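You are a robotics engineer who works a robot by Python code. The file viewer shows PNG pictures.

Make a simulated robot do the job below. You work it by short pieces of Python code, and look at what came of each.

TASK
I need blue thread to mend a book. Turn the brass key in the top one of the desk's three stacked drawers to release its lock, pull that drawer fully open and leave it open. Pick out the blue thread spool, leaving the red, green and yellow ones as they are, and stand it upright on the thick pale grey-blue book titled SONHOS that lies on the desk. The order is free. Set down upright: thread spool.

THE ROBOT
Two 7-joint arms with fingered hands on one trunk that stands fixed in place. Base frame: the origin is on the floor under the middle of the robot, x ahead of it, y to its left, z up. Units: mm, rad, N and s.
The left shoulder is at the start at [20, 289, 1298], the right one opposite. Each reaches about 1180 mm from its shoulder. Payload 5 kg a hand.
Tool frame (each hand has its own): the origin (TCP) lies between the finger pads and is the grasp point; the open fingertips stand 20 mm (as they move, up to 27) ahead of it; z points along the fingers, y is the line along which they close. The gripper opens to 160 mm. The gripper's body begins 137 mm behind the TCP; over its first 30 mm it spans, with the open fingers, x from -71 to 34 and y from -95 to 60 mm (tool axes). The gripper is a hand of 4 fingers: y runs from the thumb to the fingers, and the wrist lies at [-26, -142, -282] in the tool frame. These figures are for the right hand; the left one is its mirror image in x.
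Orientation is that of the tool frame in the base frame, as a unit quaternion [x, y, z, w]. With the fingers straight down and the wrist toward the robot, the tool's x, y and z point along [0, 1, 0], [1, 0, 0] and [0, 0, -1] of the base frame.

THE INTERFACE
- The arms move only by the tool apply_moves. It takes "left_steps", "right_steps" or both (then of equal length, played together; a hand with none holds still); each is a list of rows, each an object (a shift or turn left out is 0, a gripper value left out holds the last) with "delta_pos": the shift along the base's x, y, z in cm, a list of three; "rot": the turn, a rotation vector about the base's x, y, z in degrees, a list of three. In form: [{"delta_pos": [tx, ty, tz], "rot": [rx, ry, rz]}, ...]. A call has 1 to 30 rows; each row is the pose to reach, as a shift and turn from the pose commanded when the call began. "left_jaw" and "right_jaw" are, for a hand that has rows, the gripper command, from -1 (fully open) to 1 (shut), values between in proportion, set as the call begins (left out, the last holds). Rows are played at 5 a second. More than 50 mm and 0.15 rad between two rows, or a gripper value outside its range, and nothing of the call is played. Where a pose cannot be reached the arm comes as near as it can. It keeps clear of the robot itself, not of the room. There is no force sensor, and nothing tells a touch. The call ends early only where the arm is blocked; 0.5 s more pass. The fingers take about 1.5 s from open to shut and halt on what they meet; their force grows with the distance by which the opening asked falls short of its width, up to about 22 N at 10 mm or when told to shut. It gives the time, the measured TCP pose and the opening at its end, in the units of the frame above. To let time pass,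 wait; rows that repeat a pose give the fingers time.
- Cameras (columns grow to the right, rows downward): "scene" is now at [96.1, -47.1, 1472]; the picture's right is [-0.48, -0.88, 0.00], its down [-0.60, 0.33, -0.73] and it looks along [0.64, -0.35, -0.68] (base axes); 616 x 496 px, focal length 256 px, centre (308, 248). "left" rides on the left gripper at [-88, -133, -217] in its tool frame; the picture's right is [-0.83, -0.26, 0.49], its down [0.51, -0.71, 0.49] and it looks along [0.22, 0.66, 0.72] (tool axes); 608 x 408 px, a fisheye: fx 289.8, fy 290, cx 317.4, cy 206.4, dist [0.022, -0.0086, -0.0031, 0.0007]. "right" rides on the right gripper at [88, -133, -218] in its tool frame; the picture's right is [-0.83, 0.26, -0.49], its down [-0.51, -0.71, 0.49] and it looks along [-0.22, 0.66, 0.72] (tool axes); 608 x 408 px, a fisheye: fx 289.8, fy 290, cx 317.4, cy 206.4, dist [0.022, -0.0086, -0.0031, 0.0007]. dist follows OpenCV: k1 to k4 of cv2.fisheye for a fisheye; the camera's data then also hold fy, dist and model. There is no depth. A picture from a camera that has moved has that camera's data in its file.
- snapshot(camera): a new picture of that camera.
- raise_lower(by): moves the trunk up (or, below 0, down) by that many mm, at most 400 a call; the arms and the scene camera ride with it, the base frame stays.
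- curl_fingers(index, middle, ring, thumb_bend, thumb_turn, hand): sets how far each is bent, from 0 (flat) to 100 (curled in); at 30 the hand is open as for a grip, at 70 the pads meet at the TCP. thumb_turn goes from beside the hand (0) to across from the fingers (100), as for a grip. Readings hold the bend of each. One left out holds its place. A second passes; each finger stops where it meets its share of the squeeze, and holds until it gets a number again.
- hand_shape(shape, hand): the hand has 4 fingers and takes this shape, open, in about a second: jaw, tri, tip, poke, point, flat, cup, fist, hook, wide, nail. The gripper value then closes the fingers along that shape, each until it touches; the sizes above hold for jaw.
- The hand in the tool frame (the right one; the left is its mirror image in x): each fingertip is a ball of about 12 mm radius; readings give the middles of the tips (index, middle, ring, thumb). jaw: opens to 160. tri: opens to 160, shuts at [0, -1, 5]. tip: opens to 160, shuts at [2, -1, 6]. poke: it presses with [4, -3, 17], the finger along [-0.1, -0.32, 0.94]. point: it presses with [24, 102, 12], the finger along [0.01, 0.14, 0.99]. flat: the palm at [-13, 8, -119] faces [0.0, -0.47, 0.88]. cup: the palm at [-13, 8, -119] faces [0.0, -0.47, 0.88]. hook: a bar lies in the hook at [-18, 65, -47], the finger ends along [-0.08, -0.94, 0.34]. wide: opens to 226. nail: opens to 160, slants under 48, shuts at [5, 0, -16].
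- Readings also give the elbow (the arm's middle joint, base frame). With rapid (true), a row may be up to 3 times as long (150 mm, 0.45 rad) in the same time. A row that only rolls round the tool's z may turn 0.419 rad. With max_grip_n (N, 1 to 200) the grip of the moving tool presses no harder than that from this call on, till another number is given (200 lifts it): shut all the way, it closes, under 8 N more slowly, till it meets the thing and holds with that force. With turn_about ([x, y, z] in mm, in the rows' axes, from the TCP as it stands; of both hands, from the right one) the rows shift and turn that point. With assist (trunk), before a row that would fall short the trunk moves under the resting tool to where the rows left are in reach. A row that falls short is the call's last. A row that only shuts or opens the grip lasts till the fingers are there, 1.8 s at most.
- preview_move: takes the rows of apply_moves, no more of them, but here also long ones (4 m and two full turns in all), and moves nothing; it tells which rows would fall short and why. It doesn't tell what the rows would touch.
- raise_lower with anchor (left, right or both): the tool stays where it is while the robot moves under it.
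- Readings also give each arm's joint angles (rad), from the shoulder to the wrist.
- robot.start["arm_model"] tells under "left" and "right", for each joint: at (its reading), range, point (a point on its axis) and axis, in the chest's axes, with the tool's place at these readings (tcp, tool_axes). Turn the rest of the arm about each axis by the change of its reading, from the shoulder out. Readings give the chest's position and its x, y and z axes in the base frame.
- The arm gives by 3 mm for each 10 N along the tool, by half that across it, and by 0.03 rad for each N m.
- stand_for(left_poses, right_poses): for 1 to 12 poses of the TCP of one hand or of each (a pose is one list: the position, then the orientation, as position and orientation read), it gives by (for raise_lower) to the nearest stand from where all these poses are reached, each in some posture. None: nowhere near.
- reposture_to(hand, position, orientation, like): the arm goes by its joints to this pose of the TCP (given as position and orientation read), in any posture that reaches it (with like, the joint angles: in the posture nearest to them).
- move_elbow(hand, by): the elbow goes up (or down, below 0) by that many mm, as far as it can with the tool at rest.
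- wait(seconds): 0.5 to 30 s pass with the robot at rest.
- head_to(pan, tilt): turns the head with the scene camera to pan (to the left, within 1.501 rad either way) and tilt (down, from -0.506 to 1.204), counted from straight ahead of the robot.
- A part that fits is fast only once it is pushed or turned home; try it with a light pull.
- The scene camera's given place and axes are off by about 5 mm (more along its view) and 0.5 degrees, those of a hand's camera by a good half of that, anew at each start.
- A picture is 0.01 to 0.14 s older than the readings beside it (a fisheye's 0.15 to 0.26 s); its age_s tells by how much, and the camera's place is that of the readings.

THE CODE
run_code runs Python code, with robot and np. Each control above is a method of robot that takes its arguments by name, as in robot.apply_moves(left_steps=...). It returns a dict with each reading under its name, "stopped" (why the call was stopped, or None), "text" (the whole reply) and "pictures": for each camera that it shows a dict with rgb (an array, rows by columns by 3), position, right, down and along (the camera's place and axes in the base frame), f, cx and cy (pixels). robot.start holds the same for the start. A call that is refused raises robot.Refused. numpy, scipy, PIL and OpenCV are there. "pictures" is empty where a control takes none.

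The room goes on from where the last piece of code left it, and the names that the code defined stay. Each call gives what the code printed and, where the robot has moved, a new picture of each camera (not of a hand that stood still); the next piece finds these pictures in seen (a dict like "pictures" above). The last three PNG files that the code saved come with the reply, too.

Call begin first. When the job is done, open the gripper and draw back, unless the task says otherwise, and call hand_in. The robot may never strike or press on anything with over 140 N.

Request:
begin()

```text
The code runs in /workdir/runs/start0.
time_s: 0.0
left_position: [760.0, -67.1, 1025.5]
left_orientation: [0.707, 0.708, -0.002, -0.001]
left_width: 159.6
left_shape: jaw
left_bend: [30.0, 30.0, 30.0, 30.0, 97.0]
left_fingertips: [[-11.1, 91.0, 4.9], [18.6, 92.5, 6.0], [47.9, 93.2, -0.1], [-0.4, -93.1, 2.8]]
left_joint angles: [2.154, -0.016, 0.796, 1.513, 1.529, 0.792, -1.566]
left_elbow: [405.2, 258.3, 1522.3]
right_position: [588.0, -605.4, 1055.6]
right_orientation: [0.707, 0.707, 0.001, -0.002]
right_width: 159.3
right_shape: jaw
right_bend: [30.0, 30.0, 30.0, 30.0, 97.0]
right_fingertips: [[10.6, 90.9, 5.5], [-18.4, 92.1, 6.0], [-48.5, 93.4, 0.6], [0.1, -92.8, 3.3]]
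right_joint angles: [2.918, 0.7, -0.405, 1.958, -0.559, -0.148, -0.236]
right_elbow: [125.1, -588.5, 1616.7]
trunk travel left (down, up): [-300.0, 390.0]
chest position: [9.5, -5.4, 1296.1]
chest axes: [[1.0, 0.0, -0.0072], [0.0, 1.0, 0.004], [0.0072, -0.004, 1.0]]
head pan, tilt: [-0.501, 0.74]
at 0 s; pictures: scene, right, left
```

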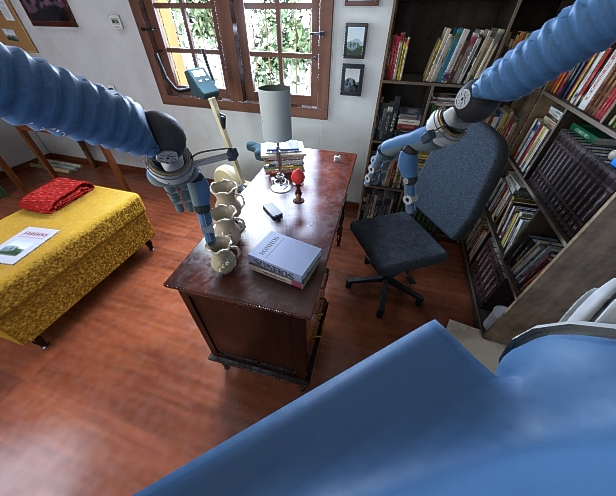

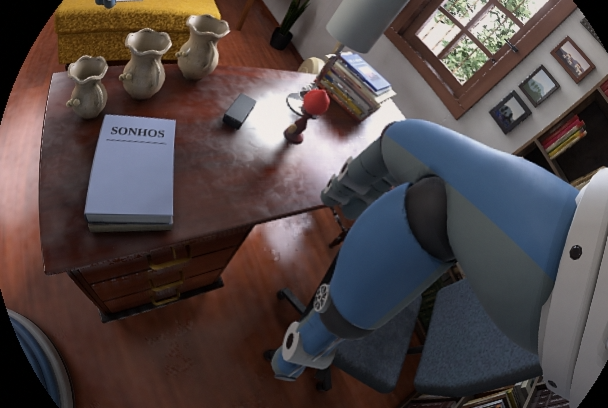

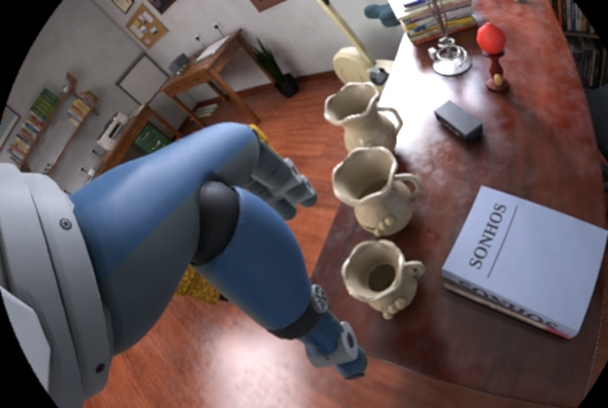

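```python
import numpy as np, cv2
from PIL import Image
from scipy.spatial.transform import Rotation as R
S=robot.start
print(S.keys())
for k,v in S['pictures'].items():
    print(k,{a:(b if a!='rgb' else b.shape) for a,b in v.items()})
print(S['arm_model'])
def save(p,name,box=None,s=3):
    im=Image.fromarray(p['rgb'])
    if box: im=im.crop(box)
    im=im.resize((int(im.width*s),int(im.height*s)),Image.BICUBIC)
    im.save(name)
save(S['pictures']['scene'],'a.png',(140,60,480,420),3)
save(S['pictures']['right'],'b.png',(20,150,320,350),4)
```

```text
dict_keys(['stopped', 'text', 'time_s', 'left_position', 'left_orientation', 'left_width', 'left_shape', 'left_bend', 'left_fingertips', 'left_joint angles', 'left_elbow', 'right_position', 'right_orientation', 'right_width', 'right_shape', 'right_bend', 'right_fingertips', 'right_joint angles', 'right_elbow', 'trunk travel left (down, up)', 'chest position', 'chest axes', 'head pan, tilt', 'pictures', 'arm_model'])
scene {'position': array([  96.1,  -47.1, 1472. ]), 'right': array([-0.4807, -0.8769,  0.    ]), 'down': array([-0.5965,  0.327 , -0.733 ]), 'along': array([ 0.6428, -0.3523, -0.6803]), 'f': 255.8, 'cx': 308.0, 'cy': 248.0, 'age_s': 0.022, 'rgb': (496, 616, 3)}
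right {'position': array([ 455. , -517. , 1275.7]), 'right': array([ 0.2591, -0.8351,  0.4852]), 'down': array([-0.7104, -0.5051, -0.4901]), 'along': array([ 0.6544, -0.2177, -0.7241]), 'f': 289.8, 'cx': 317.4, 'cy': 206.4, 'fy': 290.0, 'dist': array([ 0.022 , -0.0086, -0.0031,  0.0007]), 'model': 'fisheye', 'age_s': 0.216, 'rgb': (408, 608, 3)}
left {'position': array([ 627.5, -155.3, 1242.4]), 'right': array([-0.259 , -0.8333, -0.4884]), 'down': array([-0.7099,  0.5072, -0.4888]), 'along': array([ 0.6549,  0.22  , -0.7229]), 'f': 289.8, 'cx': 317.4, 'cy': 206.4, 'fy': 290.0, 'dist': array([ 0.022 , -0.0086, -0.0031,  0.0007]), 'model': 'fisheye', 'age_s': 0.233, 'rgb': (408, 608, 3)}
{'left': {'at': [2.15304, -0.01553, 0.79604, 1.5139, 1.52943, 0.79308, -1.56504], 'range': [[-1.15192, 2.96706], [-0.40143, 2.56563], [-2.56563, 2.56563], [0.03491, 2.51327], [-2.86234, 2.86234], [-2.00713, 2.00713], [-3.00197, 3.00197]], 'point': [[10.7, 213.4, 0.2], [10.7, 294.2, -0.1], [122.2, 292.4, 74.4], [395.6, 263.4, 228.2], [479.9, 169.7, 175.6], [599.5, -31.4, 20.5], [633.2, -31.7, -23.0]], 'axis': [[0.0, -1.0, 0.004], [-0.5558, 0.0033, 0.8313], [-0.8312, 0.0133, -0.5558], [0.4062, 0.6971, -0.5907], [-0.4263, 0.7164, 0.5523], [0.7908, -0.0014, 0.6121], [-0.6121, 0.0056, 0.7908]], 'slides': [False, False, False, False, False, False, False], 'tcp': [745.6, -59.8, -259.4], 'tool_axes': [[0.0, 1.0, -0.0071], [0.9999, 0.0001, 0.0129], [0.0129, -0.0071, -0.9999]]}, 'right': {'at': [2.91837, 0.69918, -0.40544, 1.95774, -0.55851, -0.14765, -0.23544], 'range': [[-1.15192, 2.96706], [-0.40143, 2.56563], [-2.56563, 2.56563], [0.03491, 2.51327], [-2.86234, 2.86234], [-2.00713, 2.00713], [-3.00197, 3.00197]], 'point': [[10.7, -203.1, 1.8], [10.7, -283.9, 2.1], [32.7, -369.9, 102.8], [113.2, -581.0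, 322.2], [224.5, -610.7, 248.8], [426.3, -621.8, 54.0], [460.0, -622.1, 10.5]], 'axis': [[0.0, -1.0, 0.004], [0.9768, -0.0009, -0.2143], [0.164, -0.6407, 0.7501], [0.5121, 0.7052, 0.4904], [0.7189, -0.0394, -0.694], [-0.1852, -0.9732, -0.1365], [0.6126, -0.0057, -0.7904]], 'slides': [False, False, False, False, False, False, False], 'tcp': [572.5, -597.3, -226.2], 'tool_axes': [[0.0009, 1.0, -0.0065], [0.9999, -0.0008, 0.0135], [0.0135, -0.0065, -0.9999]]}}
at 0 s; pictures: a.png, b.png
```

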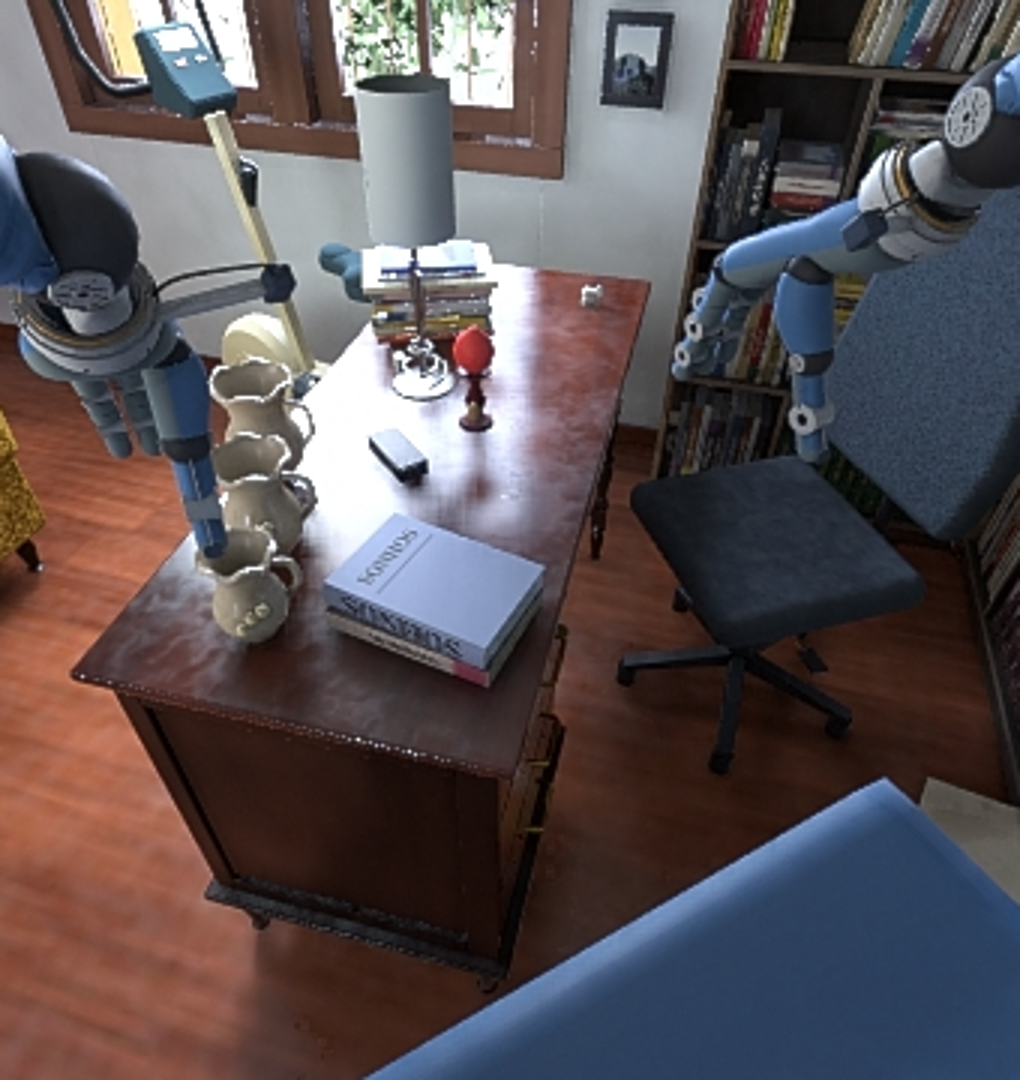

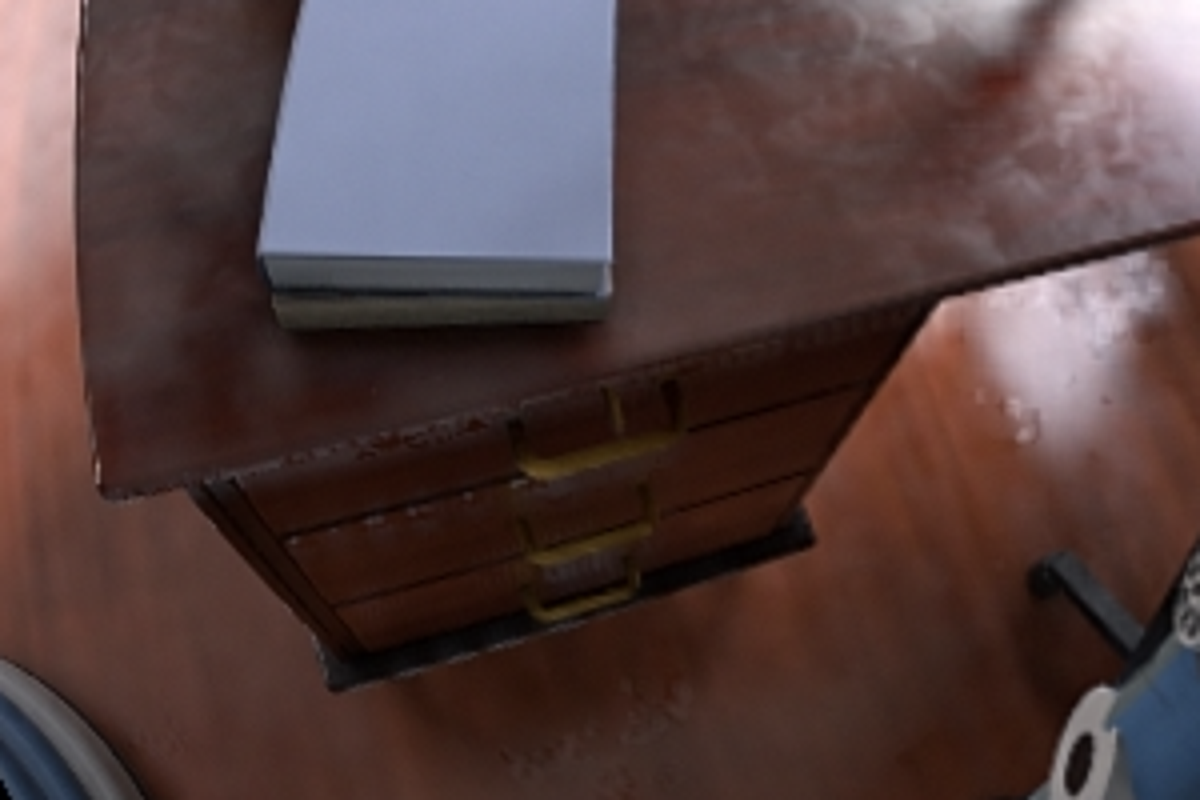

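```python
def ray(p,u,v):
    if p.get('model')=='fisheye':
        x=(u-p['cx'])/p['f']; y=(v-p['cy'])/p['fy']
        td=np.hypot(x,y); th=td; k=p['dist']
        for _ in range(20):
            t2=th*th
            f=th*(1+k[0]*t2+k[1]*t2**2+k[2]*t2**3+k[3]*t2**4)-td
            df=1+3*k[0]*t2+5*k[1]*t2**2+7*k[2]*t2**3+9*k[3]*t2**4
            th-=f/df
        s=np.sin(th)/td if td>1e-9 else 1
        d=np.array([x*s,y*s,np.cos(th)])
    else:
        d=np.array([(u-p['cx'])/p['f'],(v-p['cy'])/p['f'],1.])
    w=d[0]*p['right']+d[1]*p['down']+d[2]*p['along']
    return np.array(p['position'],float),w/np.linalg.norm(w)
def proj(p,X):
    X=np.array(X,float)-p['position']
    x,y,z=X@p['right'],X@p['down'],X@p['along']
    if p.get('model')=='fisheye':
        r=np.hypot(x,y); th=np.arctan2(r,z); k=p['dist']; t2=th*th
        td=th*(1+k[0]*t2+k[1]*t2**2+k[2]*t2**3+k[3]*t2**4)
        return np.array([p['cx']+p['f']*td*x/r,p['cy']+p['fy']*td*y/r])
    return np.array([p['cx']+p['f']*x/z,p['cy']+p['f']*y/z])
def tri(obs):
    A=np.zeros((3,3));b=np.zeros(3)
    for p,u,v in obs:
        o,d=ray(p,u,v); M=np.eye(3)-np.outer(d,d); A+=M;b+=M@o
    X=np.linalg.solve(A,b)
    return X.round(1),[ (proj(p,X)-[u,v]).round(1).tolist() for p,u,v in obs]
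def onplane(p,u,v,n,c):
    o,d=ray(p,u,v); n=np.array(n,float)
    return (o+d*(c-o@n)/(d@n))
def onz(p,u,v,z): return onplane(p,u,v,[0,0,1],z).round(1)
P0=S['pictures']; sc,ri,le=P0['scene'],P0['right'],P0['left']
print('book corners')
print(tri([(sc,140+487/3,60+667/3),(ri,20+260/4,150+253/4),(le,577,331)]))
print(tri([(sc,140+545/3,60+567/3),(ri,20+612/4,150+260/4)]))
print(tri([(sc,140+325/3,60+585/3),(ri,105,115),(le,443,268)]))
print(tri([(sc,140+397/3,60+514/3),(ri,175,120),(le,481,186)]))
print('desk corner')
print(tri([(sc,140+510/3,60+775/3),(ri,20+100/4,150+490/4)]))
print(tri([(sc,140+73/3,60+675/3),(ri,53,73)]))
```

```text
book corners
(array([ 587.1, -293.3,  818. ]), [[-0.4, -2.3], [0.5, 4.0], [-2.9, 3.6]])
(array([ 672.9, -420.4,  831.1]), [[-0.0, 0.0], [0.0, 0.0]])
(array([ 770. , -174.7,  833.4]), [[0.2, -0.2], [0.1, 0.1], [-0.7, 0.5]])
(array([ 853.2, -299. ,  833.7]), [[-0.6, -0.1], [-0.2, 0.6], [0.9, -0.6]])
desk corner
(array([ 476.2, -264.2,  763.3]), [[0.5, 0.3], [-0.0, -1.0]])
(array([835.5, 120.6, 768. ]), [[0.1, 0.1], [0.1, -0.2]])
at 0 s; pictures: none, as the robot has not moved
```

```python
print(onz(sc,140+650/3,60+282/3,765), onz(sc,140+510/3,60+775/3,765), onz(sc,140+73/3,60+675/3,765))
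for u,v in [(100,490),(500,410),(940,295),(1199,228)]:
    print(onz(ri,20+u/4,150+v/4,765))
print('chair seat')
for u,v in [(632,490),(725,640),(922,590),(800,460)]:
    print([onz(sc,140+u/3,60+v/3,z) for z in (450,500)])
print('chair feet')
for u,v in [(625,682),(718,770),(836,735),(680,610)]:
    print(onz(sc,140+u/3,60+v/3,0))
print('base plinth',[onz(ri,20+u/4,150+v/4,120) for u,v in [(333,690),(815,543)]])
print('bookshelf floor', onz(sc,483,335,0),onz(sc,357,218,0),onz(sc,465,240,0))
save(sc,'a.png',(290,240,350,400),7)
```

```text
[ 1421.8 -1147.    765. ] [ 476.9 -263.   765. ] [839.2 121.5 765. ]
[ 474.6 -266.2  765. ]
[ 611.7 -402.2  765. ]
[ 784.3 -556.   765. ]
[ 918.9 -676.7  765. ]
chair seat
[array([1135.7, -935.8,  450. ]), array([1084.9, -892.3,  500. ])]
[array([ 700.6, -824.2,  450. ]), array([ 671. , -786.1,  500. ])]
[array([  619. , -1233.9,   450. ]), array([  593.4, -1175.9,   500. ])]
[array([ 1042.9, -1339.8,   450. ]), array([  996.6, -1276.6,   500. ])]
chair feet
[ 978.3 -864.4   -0. ]
[ 681.2 -901.5    0. ]
[  622.9 -1196.6     0. ]
[ 1105.8 -1132.1     0. ]
base plinth [array([ 481.2, -258.4,  120. ]), array([ 857.5, -604.5,  120. ])]
bookshelf floor [  272.  -1378.8     0. ] [ 1633.3 -1430.7     0. ] [  916.6 -2064.      0. ]
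at 0 s; pictures: a.png
```

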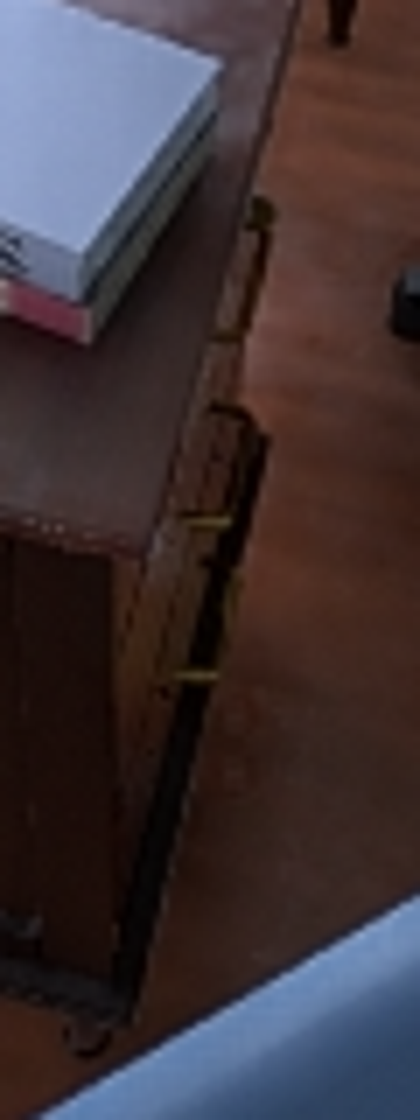

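```python
O=np.array([476.,-264.,0]); ang=np.arctan2(-883,945)
A=np.array([np.cos(ang),np.sin(ang),0]); M=np.array([-np.sin(ang),np.cos(ang),0]); Z=np.array([0,0,1.])
def W(a,m,z): return O+a*A+m*M+z*Z
def D(X): X=np.array(X,float)-O; return np.array([X@A,X@M,X[2]]).round(1)
def Dv(X): X=np.array(X,float); return np.array([X@A,X@M,X[2]]).round(3)
def Wv(a,m,z): return a*A+m*M+z*Z
def ori(zv,yv):
    zv=np.array(zv,float); zv/=np.linalg.norm(zv); yv=np.array(yv,float); yv=yv-zv*(yv@zv); yv/=np.linalg.norm(yv)
    return R.from_matrix(np.c_[np.cross(yv,zv),yv,zv])
last=S
cmd={h:[np.array(S[h+'_position'],float),R.from_quat(S[h+'_orientation'])] for h in ('left','right')}
def sync(h,r=None):
    r=r or last
    cmd[h]=[np.array(r[h+'_position'],float),R.from_quat(r[h+'_orientation'])]
def rows_for(h,wps,step=40,rs=0.12):
    p0,r0=cmd[h]; rows=[]; pp,rr=p0,r0; poses=[]
    for p,r in wps:
        p=np.array(p,float); r=rr if r is None else r
        dv=(r*rr.inv()).as_rotvec()
        n=max(1,int(np.ceil(max(np.linalg.norm(p-pp)/step,np.linalg.norm(dv)/rs)-1e-9)))
        for i in range(1,n+1):
            poses.append((pp+(p-pp)*i/n,R.from_rotvec(dv*i/n)*rr))
        pp,rr=p,r
    return poses
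def torows(h,poses):
    p0,r0=cmd[h]
    return [{'delta_pos':((p-p0)/10).tolist(),'rot':np.degrees((r*r0.inv()).as_rotvec()).tolist()} for p,r in poses]
def rep(h,r=None):
    r=r or last
    p=np.array(r[h+'_position']); q=R.from_quat(r[h+'_orientation'])
    print(h,'t',r['time_s'],'pos',p,'desk',D(p),'err',Dv(p-cmd[h][0]).round(1),'rerr',Dv(np.degrees((q*cmd[h][1].inv()).as_rotvec())).round(1),'w',r[h+'_width'],'bend',r[h+'_bend'],'\n   J',r[h+'_joint angles'],'elbow',r[h+'_elbow'],'chest z',r['chest position'][2],'stopped',r['stopped'])
def go(h,wps,step=40,rs=0.12,jaw=None,quiet=False,**kw):
    global last
    poses=rows_for(h,wps,step,rs)
    while poses:
        ch,poses=poses[:30],poses[30:]
        a={h+'_steps':torows(h,ch)}
        if jaw is not None: a[h+'_jaw']=jaw
        last=robot.apply_moves(**a,**kw)
        cmd[h]=[ch[-1][0],ch[-1][1]]
        if last['stopped']:
            print(last['text']); break
    if not quiet: rep(h)
    return last
def prev(h,wps):
    r=robot.preview_move(**{h+'_steps':torows(h,[(np.array(p,float),r) for p,r in wps])})
    print(r['text']); return r
def tilt(t): 
    t=np.radians(t); return ori(M*np.sin(t)-Z*np.cos(t),M*np.cos(t)+Z*np.sin(t))
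print(A,M,D(cmd['right'][0]))
prev('right',[(W(330,-230,900),tilt(15)),(W(330,-220,720),tilt(35))])
prev('left',[(cmd['left'][0]+[-50,50,120],cmd['left'][1])])
```

```text
[ 0.73066947 -0.68273137  0.        ] [0.68273137 0.73066947 0.        ] [ 314.9 -173.  1055.6]
every row is in reach
right fingertips at the last pose, as now bent (base frame): [[610.0, -585.0, 772.0], [633.0, -605.0, 772.0], [652.0, -627.0, 777.0], [514.0, -704.0, 668.0]]
every row is in reach
left fingertips at the last pose, as now bent (base frame): [[800.0, -28.0, 1142.0], [801.0, 2.0, 1141.0], [802.0, 31.0, 1147.0], [616.0, -17.0, 1145.0]]
at 0 s; pictures: scene
```

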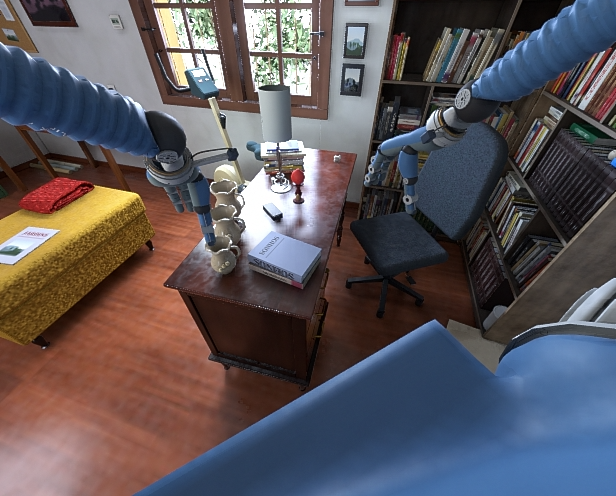

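```python
go('left',[(cmd['left'][0]+[-50,50,120],None)])
r=go('right',[(W(330,-230,900),tilt(15)),(W(330,-220,720),tilt(35))])
print(r['pictures'].keys())
```

```text
left t 2.0 pos [ 708.6  -16.6 1148.1] desk [1.0000e+00 3.3960e+02 1.1481e+03] err [-1.4 -0.6  2.6] rerr [ 0.1 -0.  -0. ] w 159.6 bend [30.0, 30.0, 30.0, 30.0, 97.0] 
   J [2.367, 0.154, 0.874, 1.707, 1.646, 0.887, -1.665] elbow [349.5, 327.8, 1601.7] chest z 1297.9 stopped None
right t 7.0 pos [ 564.9 -648.1  724.7] desk [ 327.2 -220.   724.7] err [-2.8  0.   4.7] rerr [ 0.1 -0.2 -0.3] w 159.5 bend [30.0, 30.0, 30.0, 30.0, 97.0] 
   J [1.342, 1.084, 0.382, 0.937, 1.012, -1.337, -2.585] elbow [227.4, -679.3, 1213.9] chest z 1294.1 stopped None
dict_keys([])
at 7 s; pictures: scene, right, left
```

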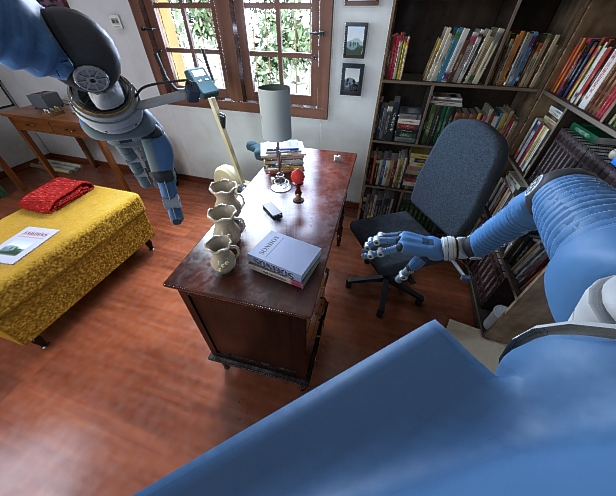

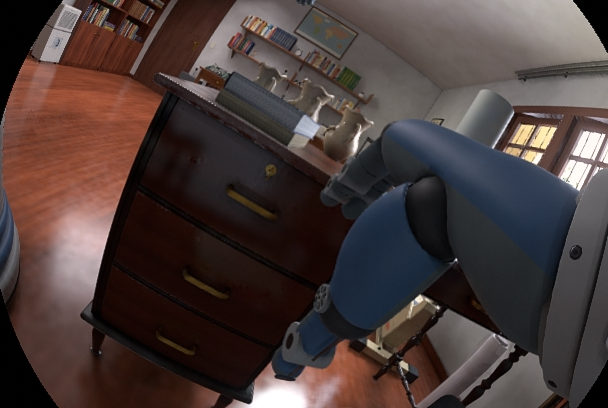

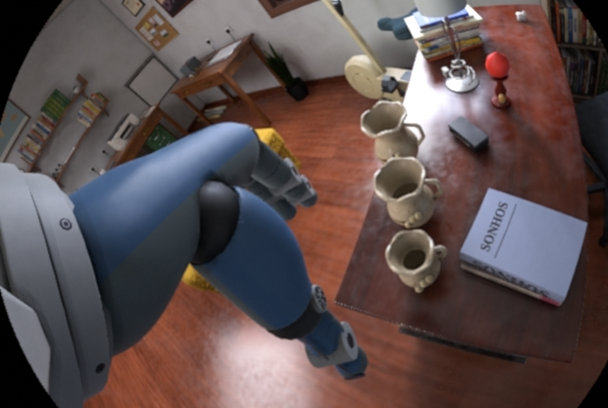

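```python
np.set_printoptions(suppress=True,precision=3)
V=[seen['right']]
def grid(p,name,box,s=6,gain=1.0,gam=1.0,marks=()):
    im=np.clip(((p['rgb']/255.)**gam)*255*gain,0,255).astype(np.uint8)
    x0,y0,x1,y1=box
    im=cv2.resize(im[y0:y1,x0:x1],None,fx=s,fy=s,interpolation=cv2.INTER_CUBIC)
    st=10 if (x1-x0)<=160 else 20
    for x in range((x0//st+1)*st,x1,st):
        X=int((x-x0+0.5)*s); cv2.line(im,(X,0),(X,8),(255,255,255),1); cv2.putText(im,str(x),(X-12,20),0,0.4,(255,255,0),1)
    for y in range((y0//st+1)*st,y1,st):
        Y=int((y-y0+0.5)*s); cv2.line(im,(0,Y),(8,Y),(255,255,255),1); cv2.putText(im,str(y),(10,Y+4),0,0.4,(255,255,0),1)
    for X in marks:
        u,v=proj(p,X); cv2.circle(im,(int((u-x0+0.5)*s),int((v-y0+0.5)*s)),2,(0,255,0),-1)
    Image.fromarray(im).save(name)
def px(box,s,X,Y): return (box[0]+X/s-0.5,box[1]+Y/s-0.5)
grid(V[0],'a.png',(210,140,310,240),9,gam=0.6)
r=go('right',[(W(330,-130,660),tilt(35))])
V.append(robot.snapshot(camera='right')['pictures']['right'])
grid(V[1],'b.png',(200,90,320,210),8,gam=0.6)
```

```text
right t 8.2 pos [ 625.5 -582.6  665.6] desk [ 326.8 -130.7  665.6] err [-3.2 -0.7  5.6] rerr [ 0.1 -0.1 -0.3] w 159.5 bend [30.0, 30.0, 30.0, 30.0, 97.0] 
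   J [1.178, 0.913, 0.485, 0.808, 1.124, -1.285, -2.581] elbow [273.3, -633.2, 1159.4] chest z 1294.1 stopped None
at 8 s; pictures: scene, right, a.png, b.png
```

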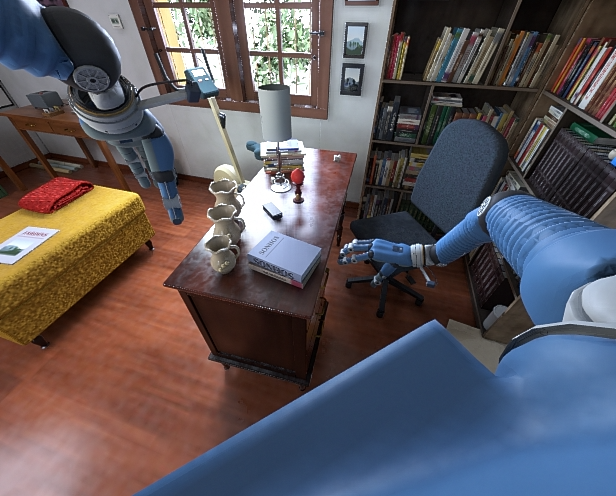

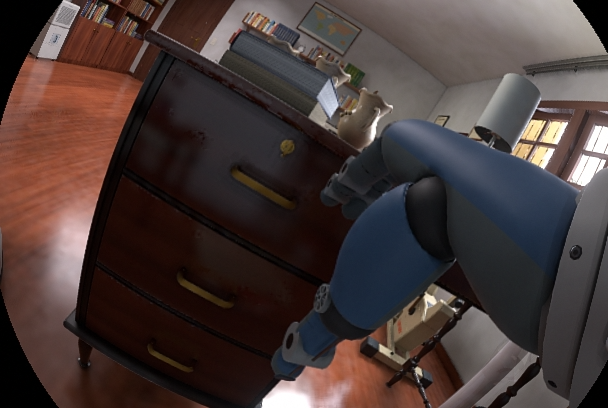

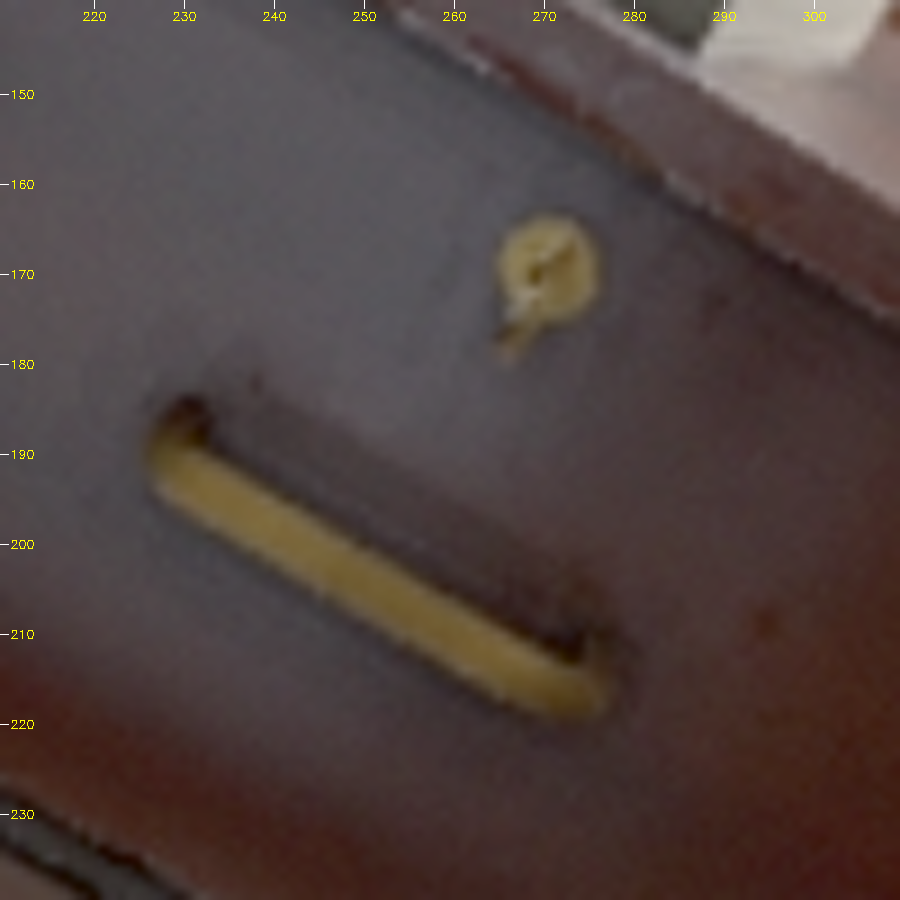

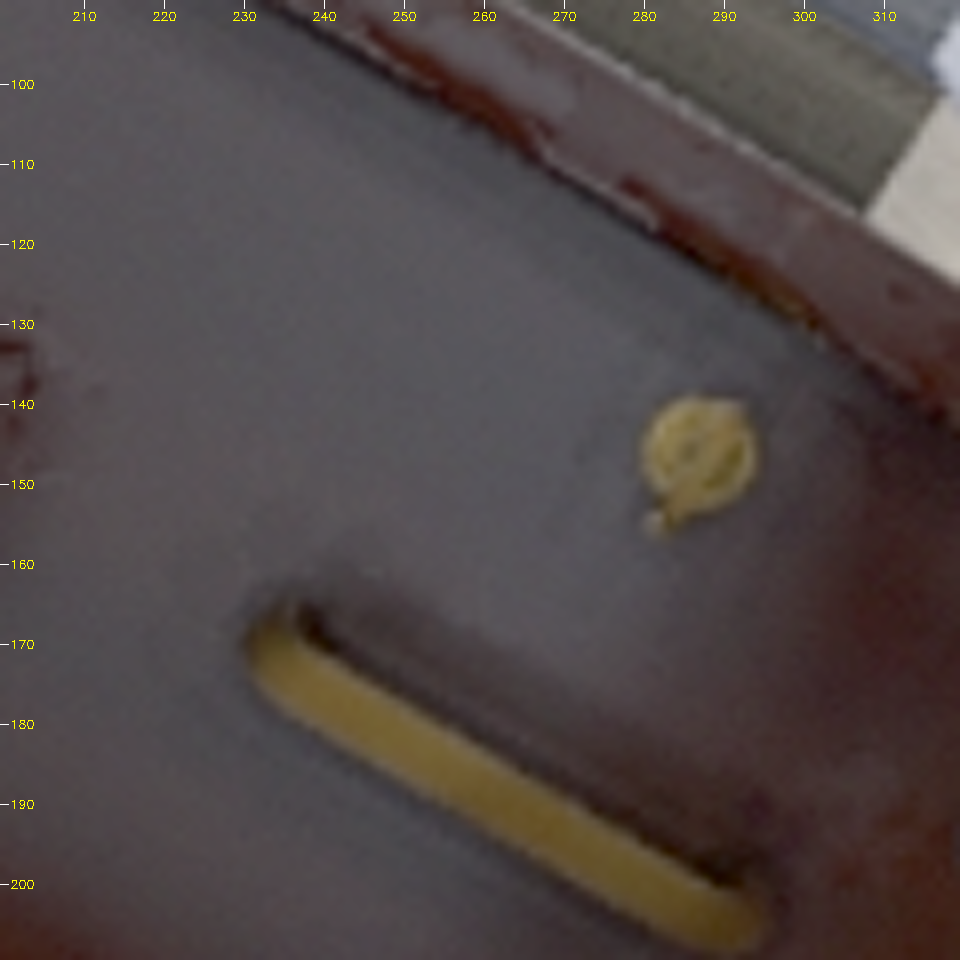

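```python
b0=(210,140,310,240);b1=(200,90,320,210)
def T(*o):
    X,e=tri(o); print(D(X),e); return X
T((V[0],*px(b0,9,548,268)),(V[1],*px(b1,8,700,453)))
T((V[0],*px(b0,9,175,460)),(V[1],*px(b1,8,275,660)))
T((V[0],*px(b0,9,578,690)),(V[1],*px(b1,8,735,920)))
print([D(v['position']) for v in V])
def rz(d): return R.from_rotvec(Z*np.radians(d))
def camof(p,r): return p+r.apply([88,-133,-218])
rr=rz(-40)*tilt(30); pp=W(230,-130,690)
print(D(camof(pp,rr)))
prev('right',[(pp,rr)])
rr=rz(35)*tilt(30); pp=W(400,-110,690)
print(D(camof(pp,rr)))
prev('right',[(pp,rr)])
```

```text
[247.7  42.7 726.9] [[0.4, 0.2], [-0.4, -0.3]]
[203.6  32.1 658.2] [[-0.0, 0.0], [0.0, 0.0]]
[293.1  10.5 666.9] [[0.3, 0.4], [-0.4, -0.5]]
[array([ 236.1, -453.5,  825.9]), array([ 238.1, -363.5,  767.1])]
[  18.5 -245.2  812.3]
every row is in reach
right fingertips at the last pose, as now bent (base frame): [[634.0, -494.0, 736.0], [638.0, -524.0, 735.0], [639.0, -553.0, 741.0], [475.0, -525.0, 645.0]]
[ 456.5 -344.1  812.3]
right hand would fall short: row 1 (row 1: the arm is stretched; short by 61.0 mm and 0.471 rad; no clear posture reaches the last pose from here; with assist the robot looks for a place from which the rows are in reach)
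right fingertips at the last pose, as now bent (base frame): [[692.0, -534.0, 736.0], [722.0, -538.0, 735.0], [750.0, -544.0, 741.0], [680.0, -695.0, 645.0]]
at 8 s; pictures: scene
```

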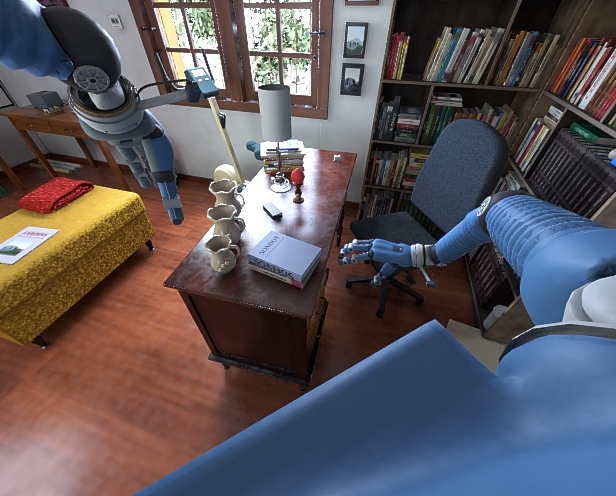

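```python
rr=rz(-40)*tilt(30); pp=W(300,-130,680)
r=go('right',[(pp,rr)])
robot.wait(seconds=0.5)
V.append(robot.snapshot(camera='right')['pictures']['right'])
u,v=proj(V[2],W(247,20,700)).astype(int); b2=(u-60,v-60,u+60,v+60); print(b2)
grid(V[2],'b.png',b2,8,gam=0.6)
```

```text
right t 11.8 pos [ 604.3 -563.5  684. ] desk [ 298.2 -131.2  684. ] err [-1.8 -1.2  4. ] rerr [ 0.1 -0.2 -0.3] w 159.5 bend [30.0, 30.0, 30.0, 30.0, 97.0] 
   J [1.517, 0.428, -0.356, 1.656, 2.538, -1.499, -2.897] elbow [419.2, -486.8, 1246.4] chest z 1298.2 stopped None
(np.int64(161), np.int64(96), np.int64(281), np.int64(216))
at 12 s; pictures: scene, right, b.png
```

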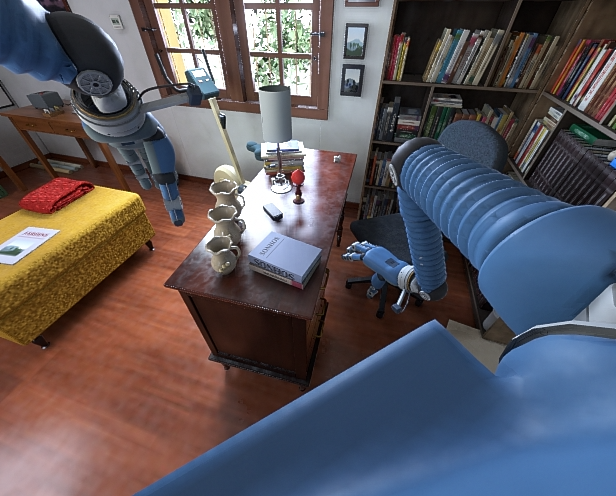

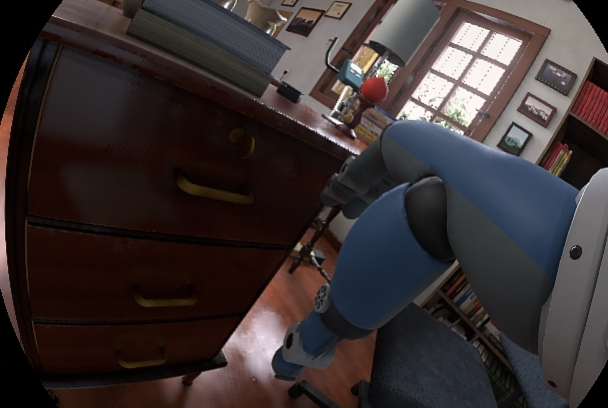

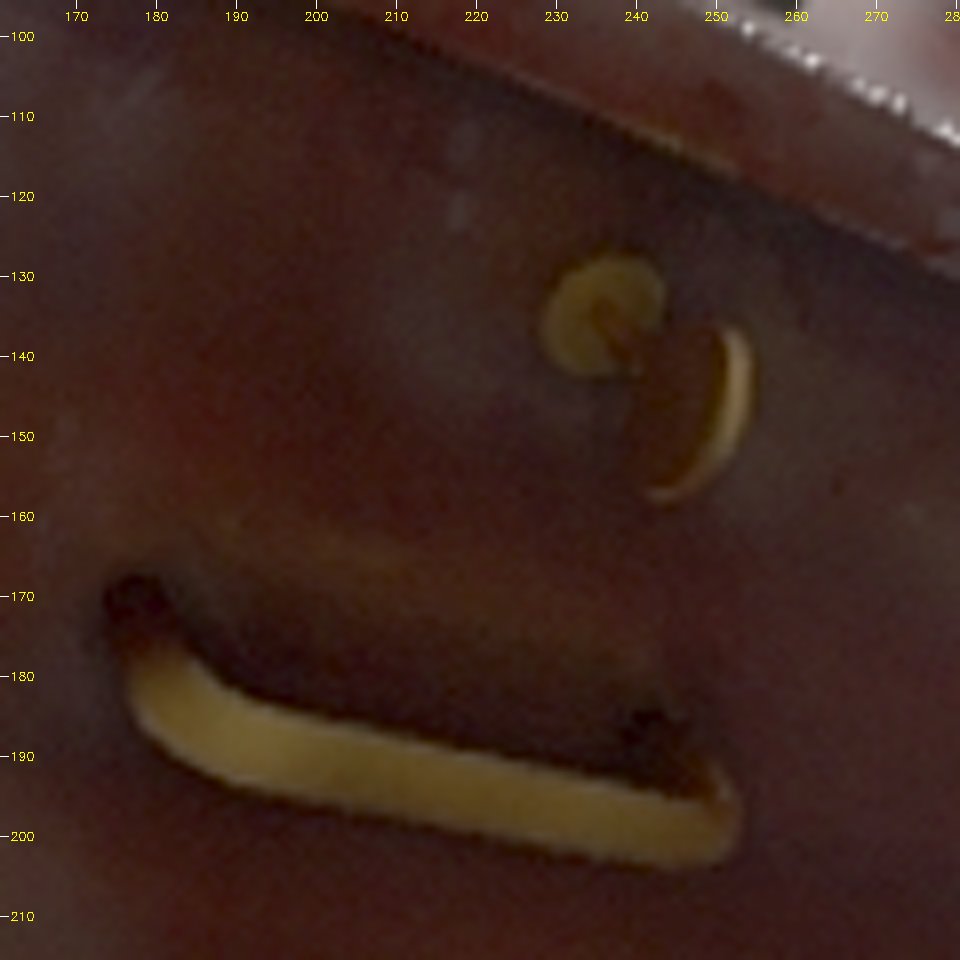

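```python
E=T((V[0],*px(b0,9,548,268)),(V[1],*px(b1,8,700,453)),(V[2],*px(b2,8,603,315)))
print('handle feet')
T((V[0],*px(b0,9,185,420)),(V[1],*px(b1,8,295,625)),(V[2],*px(b2,8,137,603)))
T((V[1],*px(b1,8,735,880)),(V[2],*px(b2,8,655,735)))
ka=D(E)[0]
def ona(p,u,v,a): return D(onplane(p,u,v,A,O@A+a))
def onm(p,u,v,m): return D(onplane(p,u,v,M,O@M+m))
for X,Y in [(722,326),(738,380),(722,440),(690,475),(650,492),(630,440),(650,360)]:
    print('bow',ona(V[2],*px(b2,8,X,Y),ka-2))
print('bar',[onz(V[2],*px(b2,8,X,Y),663) for X,Y in [(250,760),(600,820)]],[D(onz(V[2],*px(b2,8,X,Y),663)) for X,Y in [(250,760),(600,820)]])
grid(V[2],'b.png',(215,115,275,175),15,gam=0.5,gain=1.5)
im=V[2]['rgb'][115:175,215:275].astype(float); g=(im[...,0]+im[...,1]-2*im[...,2]); g=cv2.GaussianBlur(g,(0,0),0.7)
g=np.clip((g-g.min())/(np.percentile(g,97)-g.min())*255,0,255).astype(np.uint8)
Image.fromarray(cv2.resize(g,None,fx=15,fy=15,interpolation=cv2.INTER_CUBIC)).save('a.png')
```

```text
[247.1  15.5 730.7] [[-0.1, 1.1], [0.1, -1.0], [0.0, -0.4]]
handle feet
[204.1  16.1 670.9] [[0.5, 0.7], [-0.1, -1.2], [-0.6, 0.5]]
[290.9  14.5 671.6] [[0.1, -0.0], [-0.1, 0.1]]
bow [245.1 -13.7 742.6]
bow [245.1 -22.5 739.5]
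bow [245.1 -26.  732.9]
bow [245.1 -23.9 726.7]
bow [245.1 -18.3 721. ]
bow [245.1  -8.7 723.2]
bow [245.1  -3.5 732.3]
bar [array([ 635.1, -416.3,  663. ]), array([ 680.8, -453.9,  663. ])] [array([220.2,  -2.7, 663. ]), array([279.3,   1.1, 663. ])]
at 12 s; pictures: b.png, a.png
```

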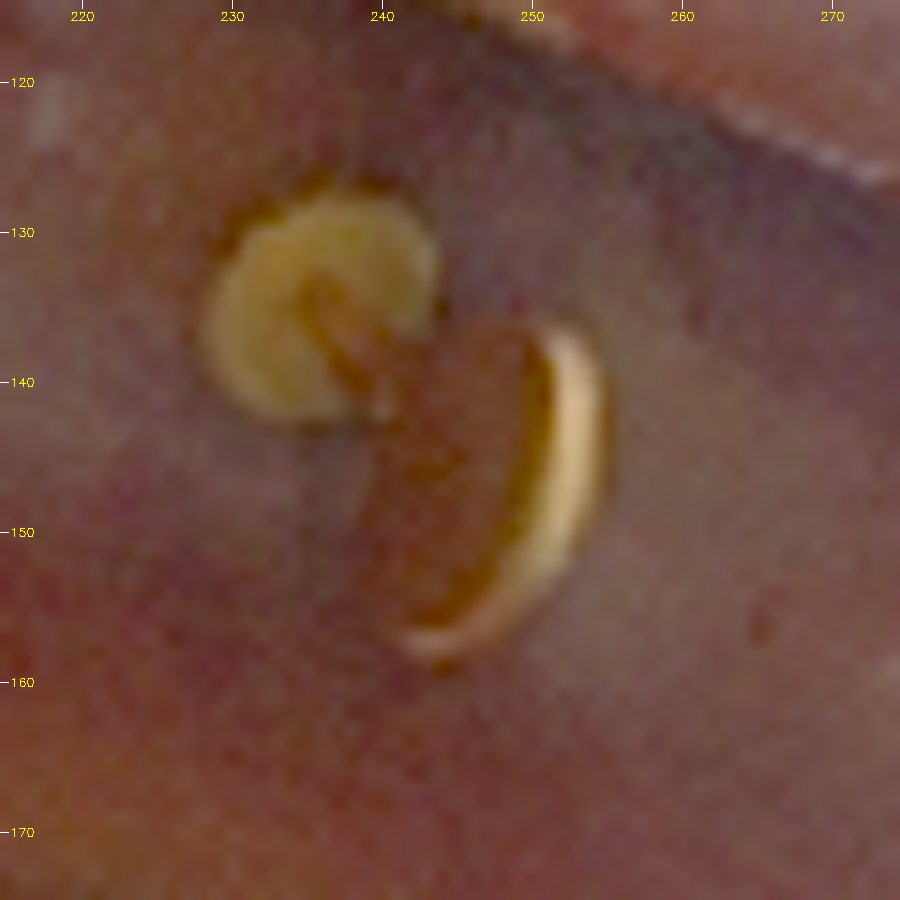

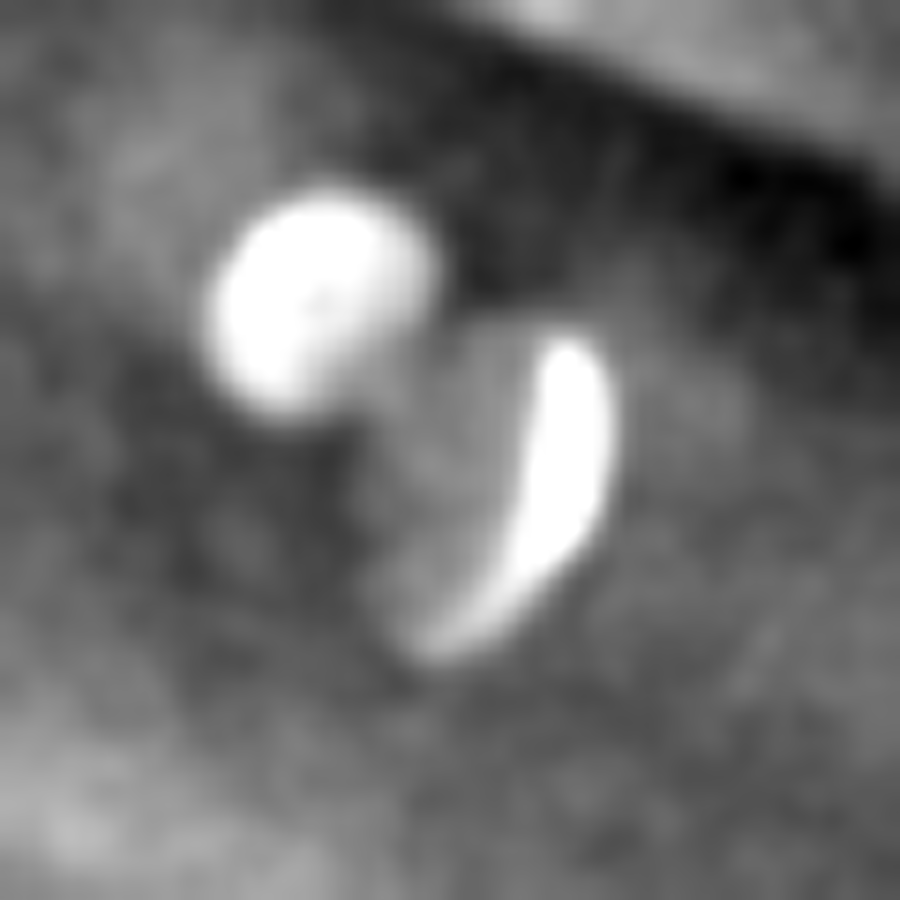

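```python
def rm(d): return R.from_rotvec(M*np.radians(d))
K0=ori(M,A)
KP=W(247,-16,731)
def pose(p,r): return list(map(float,p))+list(map(float,r.as_quat()))
print(robot.stand_for(right_poses=[pose(KP,rm(d)*K0) for d in (-120,-90,-45,0,45,90,120)])['text'])
prev('right',[(W(247,-150,731),K0),(KP,K0)]+[(KP,rm(d)*K0) for d in (30,60,90,120)])
prev('right',[(W(247,-150,731),K0),(KP,K0)]+[(KP,rm(d)*K0) for d in (-30,-60,-90,-120)])
```

```text
by: -300.0
right hand would fall short: row 6 (row 6: joint 5, 6, 7 at its end (1 is at the shoulder); short by 1.0 mm and 2.496 rad; another posture of the arm reaches the last pose; with assist the robot looks for a place from which the rows are in reach)
right fingertips at the last pose, as now bent (base frame): [[620.0, -415.0, 650.0], [602.0, -397.0, 665.0], [579.0, -384.0, 678.0], [680.0, -473.0, 815.0]]
right hand would fall short: row 5, 6 (row 5: the arm is stretched; short by 2.0 mm and 0.559 rad; the last pose is in reach with the trunk moved by -250.0 mm; with assist the robot looks for a place from which the rows are in reach)
right fingertips at the last pose, as now bent (base frame): [[607.0, -402.0, 809.0], [626.0, -419.0, 824.0], [640.0, -440.0, 839.0], [680.0, -473.0, 654.0]]
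at 12 s; pictures: scene
```

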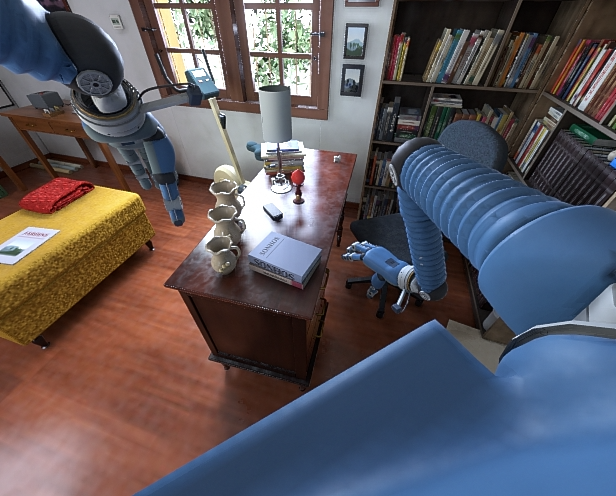

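```python
from scipy.optimize import least_squares
AM=S['arm_model']
def fk(h,q,chest=None,pts=False):
    m=AM[h]; Rr=np.eye(3); t=np.zeros(3); P=[]
    for i in range(7):
        ax=np.array(m['axis'][i]); ax=ax/np.linalg.norm(ax); p=np.array(m['point'][i])
        P.append(Rr@p+t)
        Ri=R.from_rotvec(ax*(q[i]-m['at'][i])).as_matrix()
        t=Rr@(p-Ri@p)+t; Rr=Rr@Ri
    C=np.array(last['chest axes']).T; c=np.array(last['chest position'] if chest is None else chest)
    pos=C@(Rr@np.array(m['tcp'])+t)+c; rot=R.from_matrix(C@Rr@np.array(m['tool_axes']).T)
    if pts: return pos,rot,[C@p+c for p in P]
    return pos,rot
p,r_=fk('right',last['right_joint angles']); print(p,last['right_position'],(r_*R.from_quat(last['right_orientation']).inv()).magnitude())
def ik(h,p,r,q0,chest=None,w=0.02):
    rg=np.array(AM[h]['range']); q0=np.clip(q0,rg[:,0]+1e-3,rg[:,1]-1e-3)
    def f(q):
        a,b=fk(h,q,chest); return np.r_[(a-p)/100,(b*r.inv()).as_rotvec()*3,w*(q-q0)]
    s=least_squares(f,q0,bounds=(rg[:,0],rg[:,1]),max_nfev=60); return s.x,np.linalg.norm(s.fun[:6])
rng=np.random.default_rng(0); rg=np.array(AM['right']['range'])
ch=np.array(last['chest position'])-[0,0,280]
for k in range(14):
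    q,e=ik('right',KP,K0,rng.uniform(rg[:,0],rg[:,1]),ch)
    if e<0.02:
        out=[]
        for sg in (1,-1):
            qq=q; reach=0
            for d in range(15,181,15):
                q2,e2=ik('right',KP,rm(sg*d)*K0,qq,ch)
                if e2>0.02 or np.abs(q2-qq).max()>0.8: break
                qq=q2; reach=d
            out.append(reach)
        print(q.round(2),fk('right',q,ch,True)[2][3].round(),out)
```

```text
[ 599.688 -562.095  690.968] [604.3, -563.5, 684.0] 0.010469054529693609
[ 0.65  1.46  1.73  1.99 -1.28  0.78  0.99] [  74. -730.  959.] [45, 180]
[ 1.45  1.44  0.88  1.99 -1.25  0.87  1.03] [ 102. -728.  987.] [45, 180]
[ 0.17  1.44  2.26  1.99 -1.3   0.71  0.96] [  56. -728.  939.] [45, 180]
[ 0.61 -0.4  -1.78  1.99  0.89  1.6  -3.  ] [ 269. -148.  674.] [105, 0]
[ 1.37  1.44  0.96  1.99  1.89 -0.86 -2.11] [  98. -729.  984.] [45, 150]
[ 2.76  2.31  0.12  1.99 -0.76  0.05  0.  ] [ -59. -621.  729.] [45, 45]
[ 2.77  1.96 -0.15  1.99 -1.36  0.42  0.83] [ -11. -701.  846.] [180, 45]
[ 0.96  1.46  1.41  1.99 -1.27  0.81  1.01] [  83. -730.  969.] [45, 180]
at 12 s; pictures: none, as the robot has not moved
```

```python
prev('left',[(np.array([520,420,1200.]),cmd['left'][1])])
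go('left',[(np.array([520,420,1200.]),None)])
go('right',[(W(290,-200,760),rz(-15)*tilt(40))])
last=robot.raise_lower(by=-270,anchor='right'); print(last['text'])
```

```text
every row is in reach
left fingertips at the last pose, as now bent (base frame): [[610.0, 409.0, 1197.0], [611.0, 439.0, 1196.0], [612.0, 468.0, 1202.0], [426.0, 420.0, 1199.0]]
left t 16.2 pos [ 517.8  420.8 1199.8] desk [-437.   528.9 1199.8] err [-2.2 -0.9 -0.2] rerr [ 0.   0.1 -0. ] w 159.7 bend [30.0, 30.0, 30.0, 30.0, 97.0] 
   J [2.991, 1.346, 0.557, 2.269, 1.527, 1.278, -2.295] elbow [69.4, 719.9, 1408.9] chest z 1295.4 stopped None
right t 18.2 pos [ 551.  -608.4  765.4] desk [ 289.9 -200.4  765.4] err [-0.1 -0.4  5.4] rerr [-0.2 -0.  -0.2] w 159.5 bend [30.0, 30.0, 30.0, 30.0, 97.0] 
   J [1.461, 0.574, -0.564, 1.403, 2.107, -1.862, -2.796] elbow [380.9, -548.2, 1226.1] chest z 1295.4 stopped None
time_s: 22.9
left_position: [517.8, 422.3, 930.7]
left_orientation: [0.707, 0.708, -0.001, -0.001]
left_width: 159.7
left_shape: jaw
left_bend: [30.0, 30.0, 30.0, 30.0, 97.0]
left_fingertips: [[-11.2, 91.8, 5.0], [18.6, 92.5, 6.0], [47.9, 93.2, -0.1], [-0.4, -93.1, 2.8]]
left_joint angles: [2.969, 1.353, 0.576, 2.271, 1.518, 1.281, -2.293]
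left_elbow: [67.9, 724.0, 1137.5]
right_position: [550.7, -607.6, 766.1]
right_orientation: [0.458, 0.821, 0.297, 0.167]
right_width: 159.5
right_shape: jaw
right_bend: [30.0, 30.0, 30.0, 30.0, 97.0]
right_fingertips: [[10.9, 91.8, 5.0], [-18.4, 92.1, 6.0], [-48.5, 93.4, 0.6], [0.1, -92.8, 3.3]]
right_joint angles: [1.986, 0.396, -0.997, 1.799, 1.948, -1.99, -2.66]
right_elbow: [395.2, -488.4, 1171.5]
trunk travel left (down, up): [-30.0, 660.0]
chest position: [6.0, -0.2, 1027.9]
chest axes: [[1.0, 0.0, -0.0054], [0.0, 1.0, 0.0003], [0.0054, -0.0003, 1.0]]
head pan, tilt: [-0.501, 0.74]
at 23 s; pictures: scene, right, left
```

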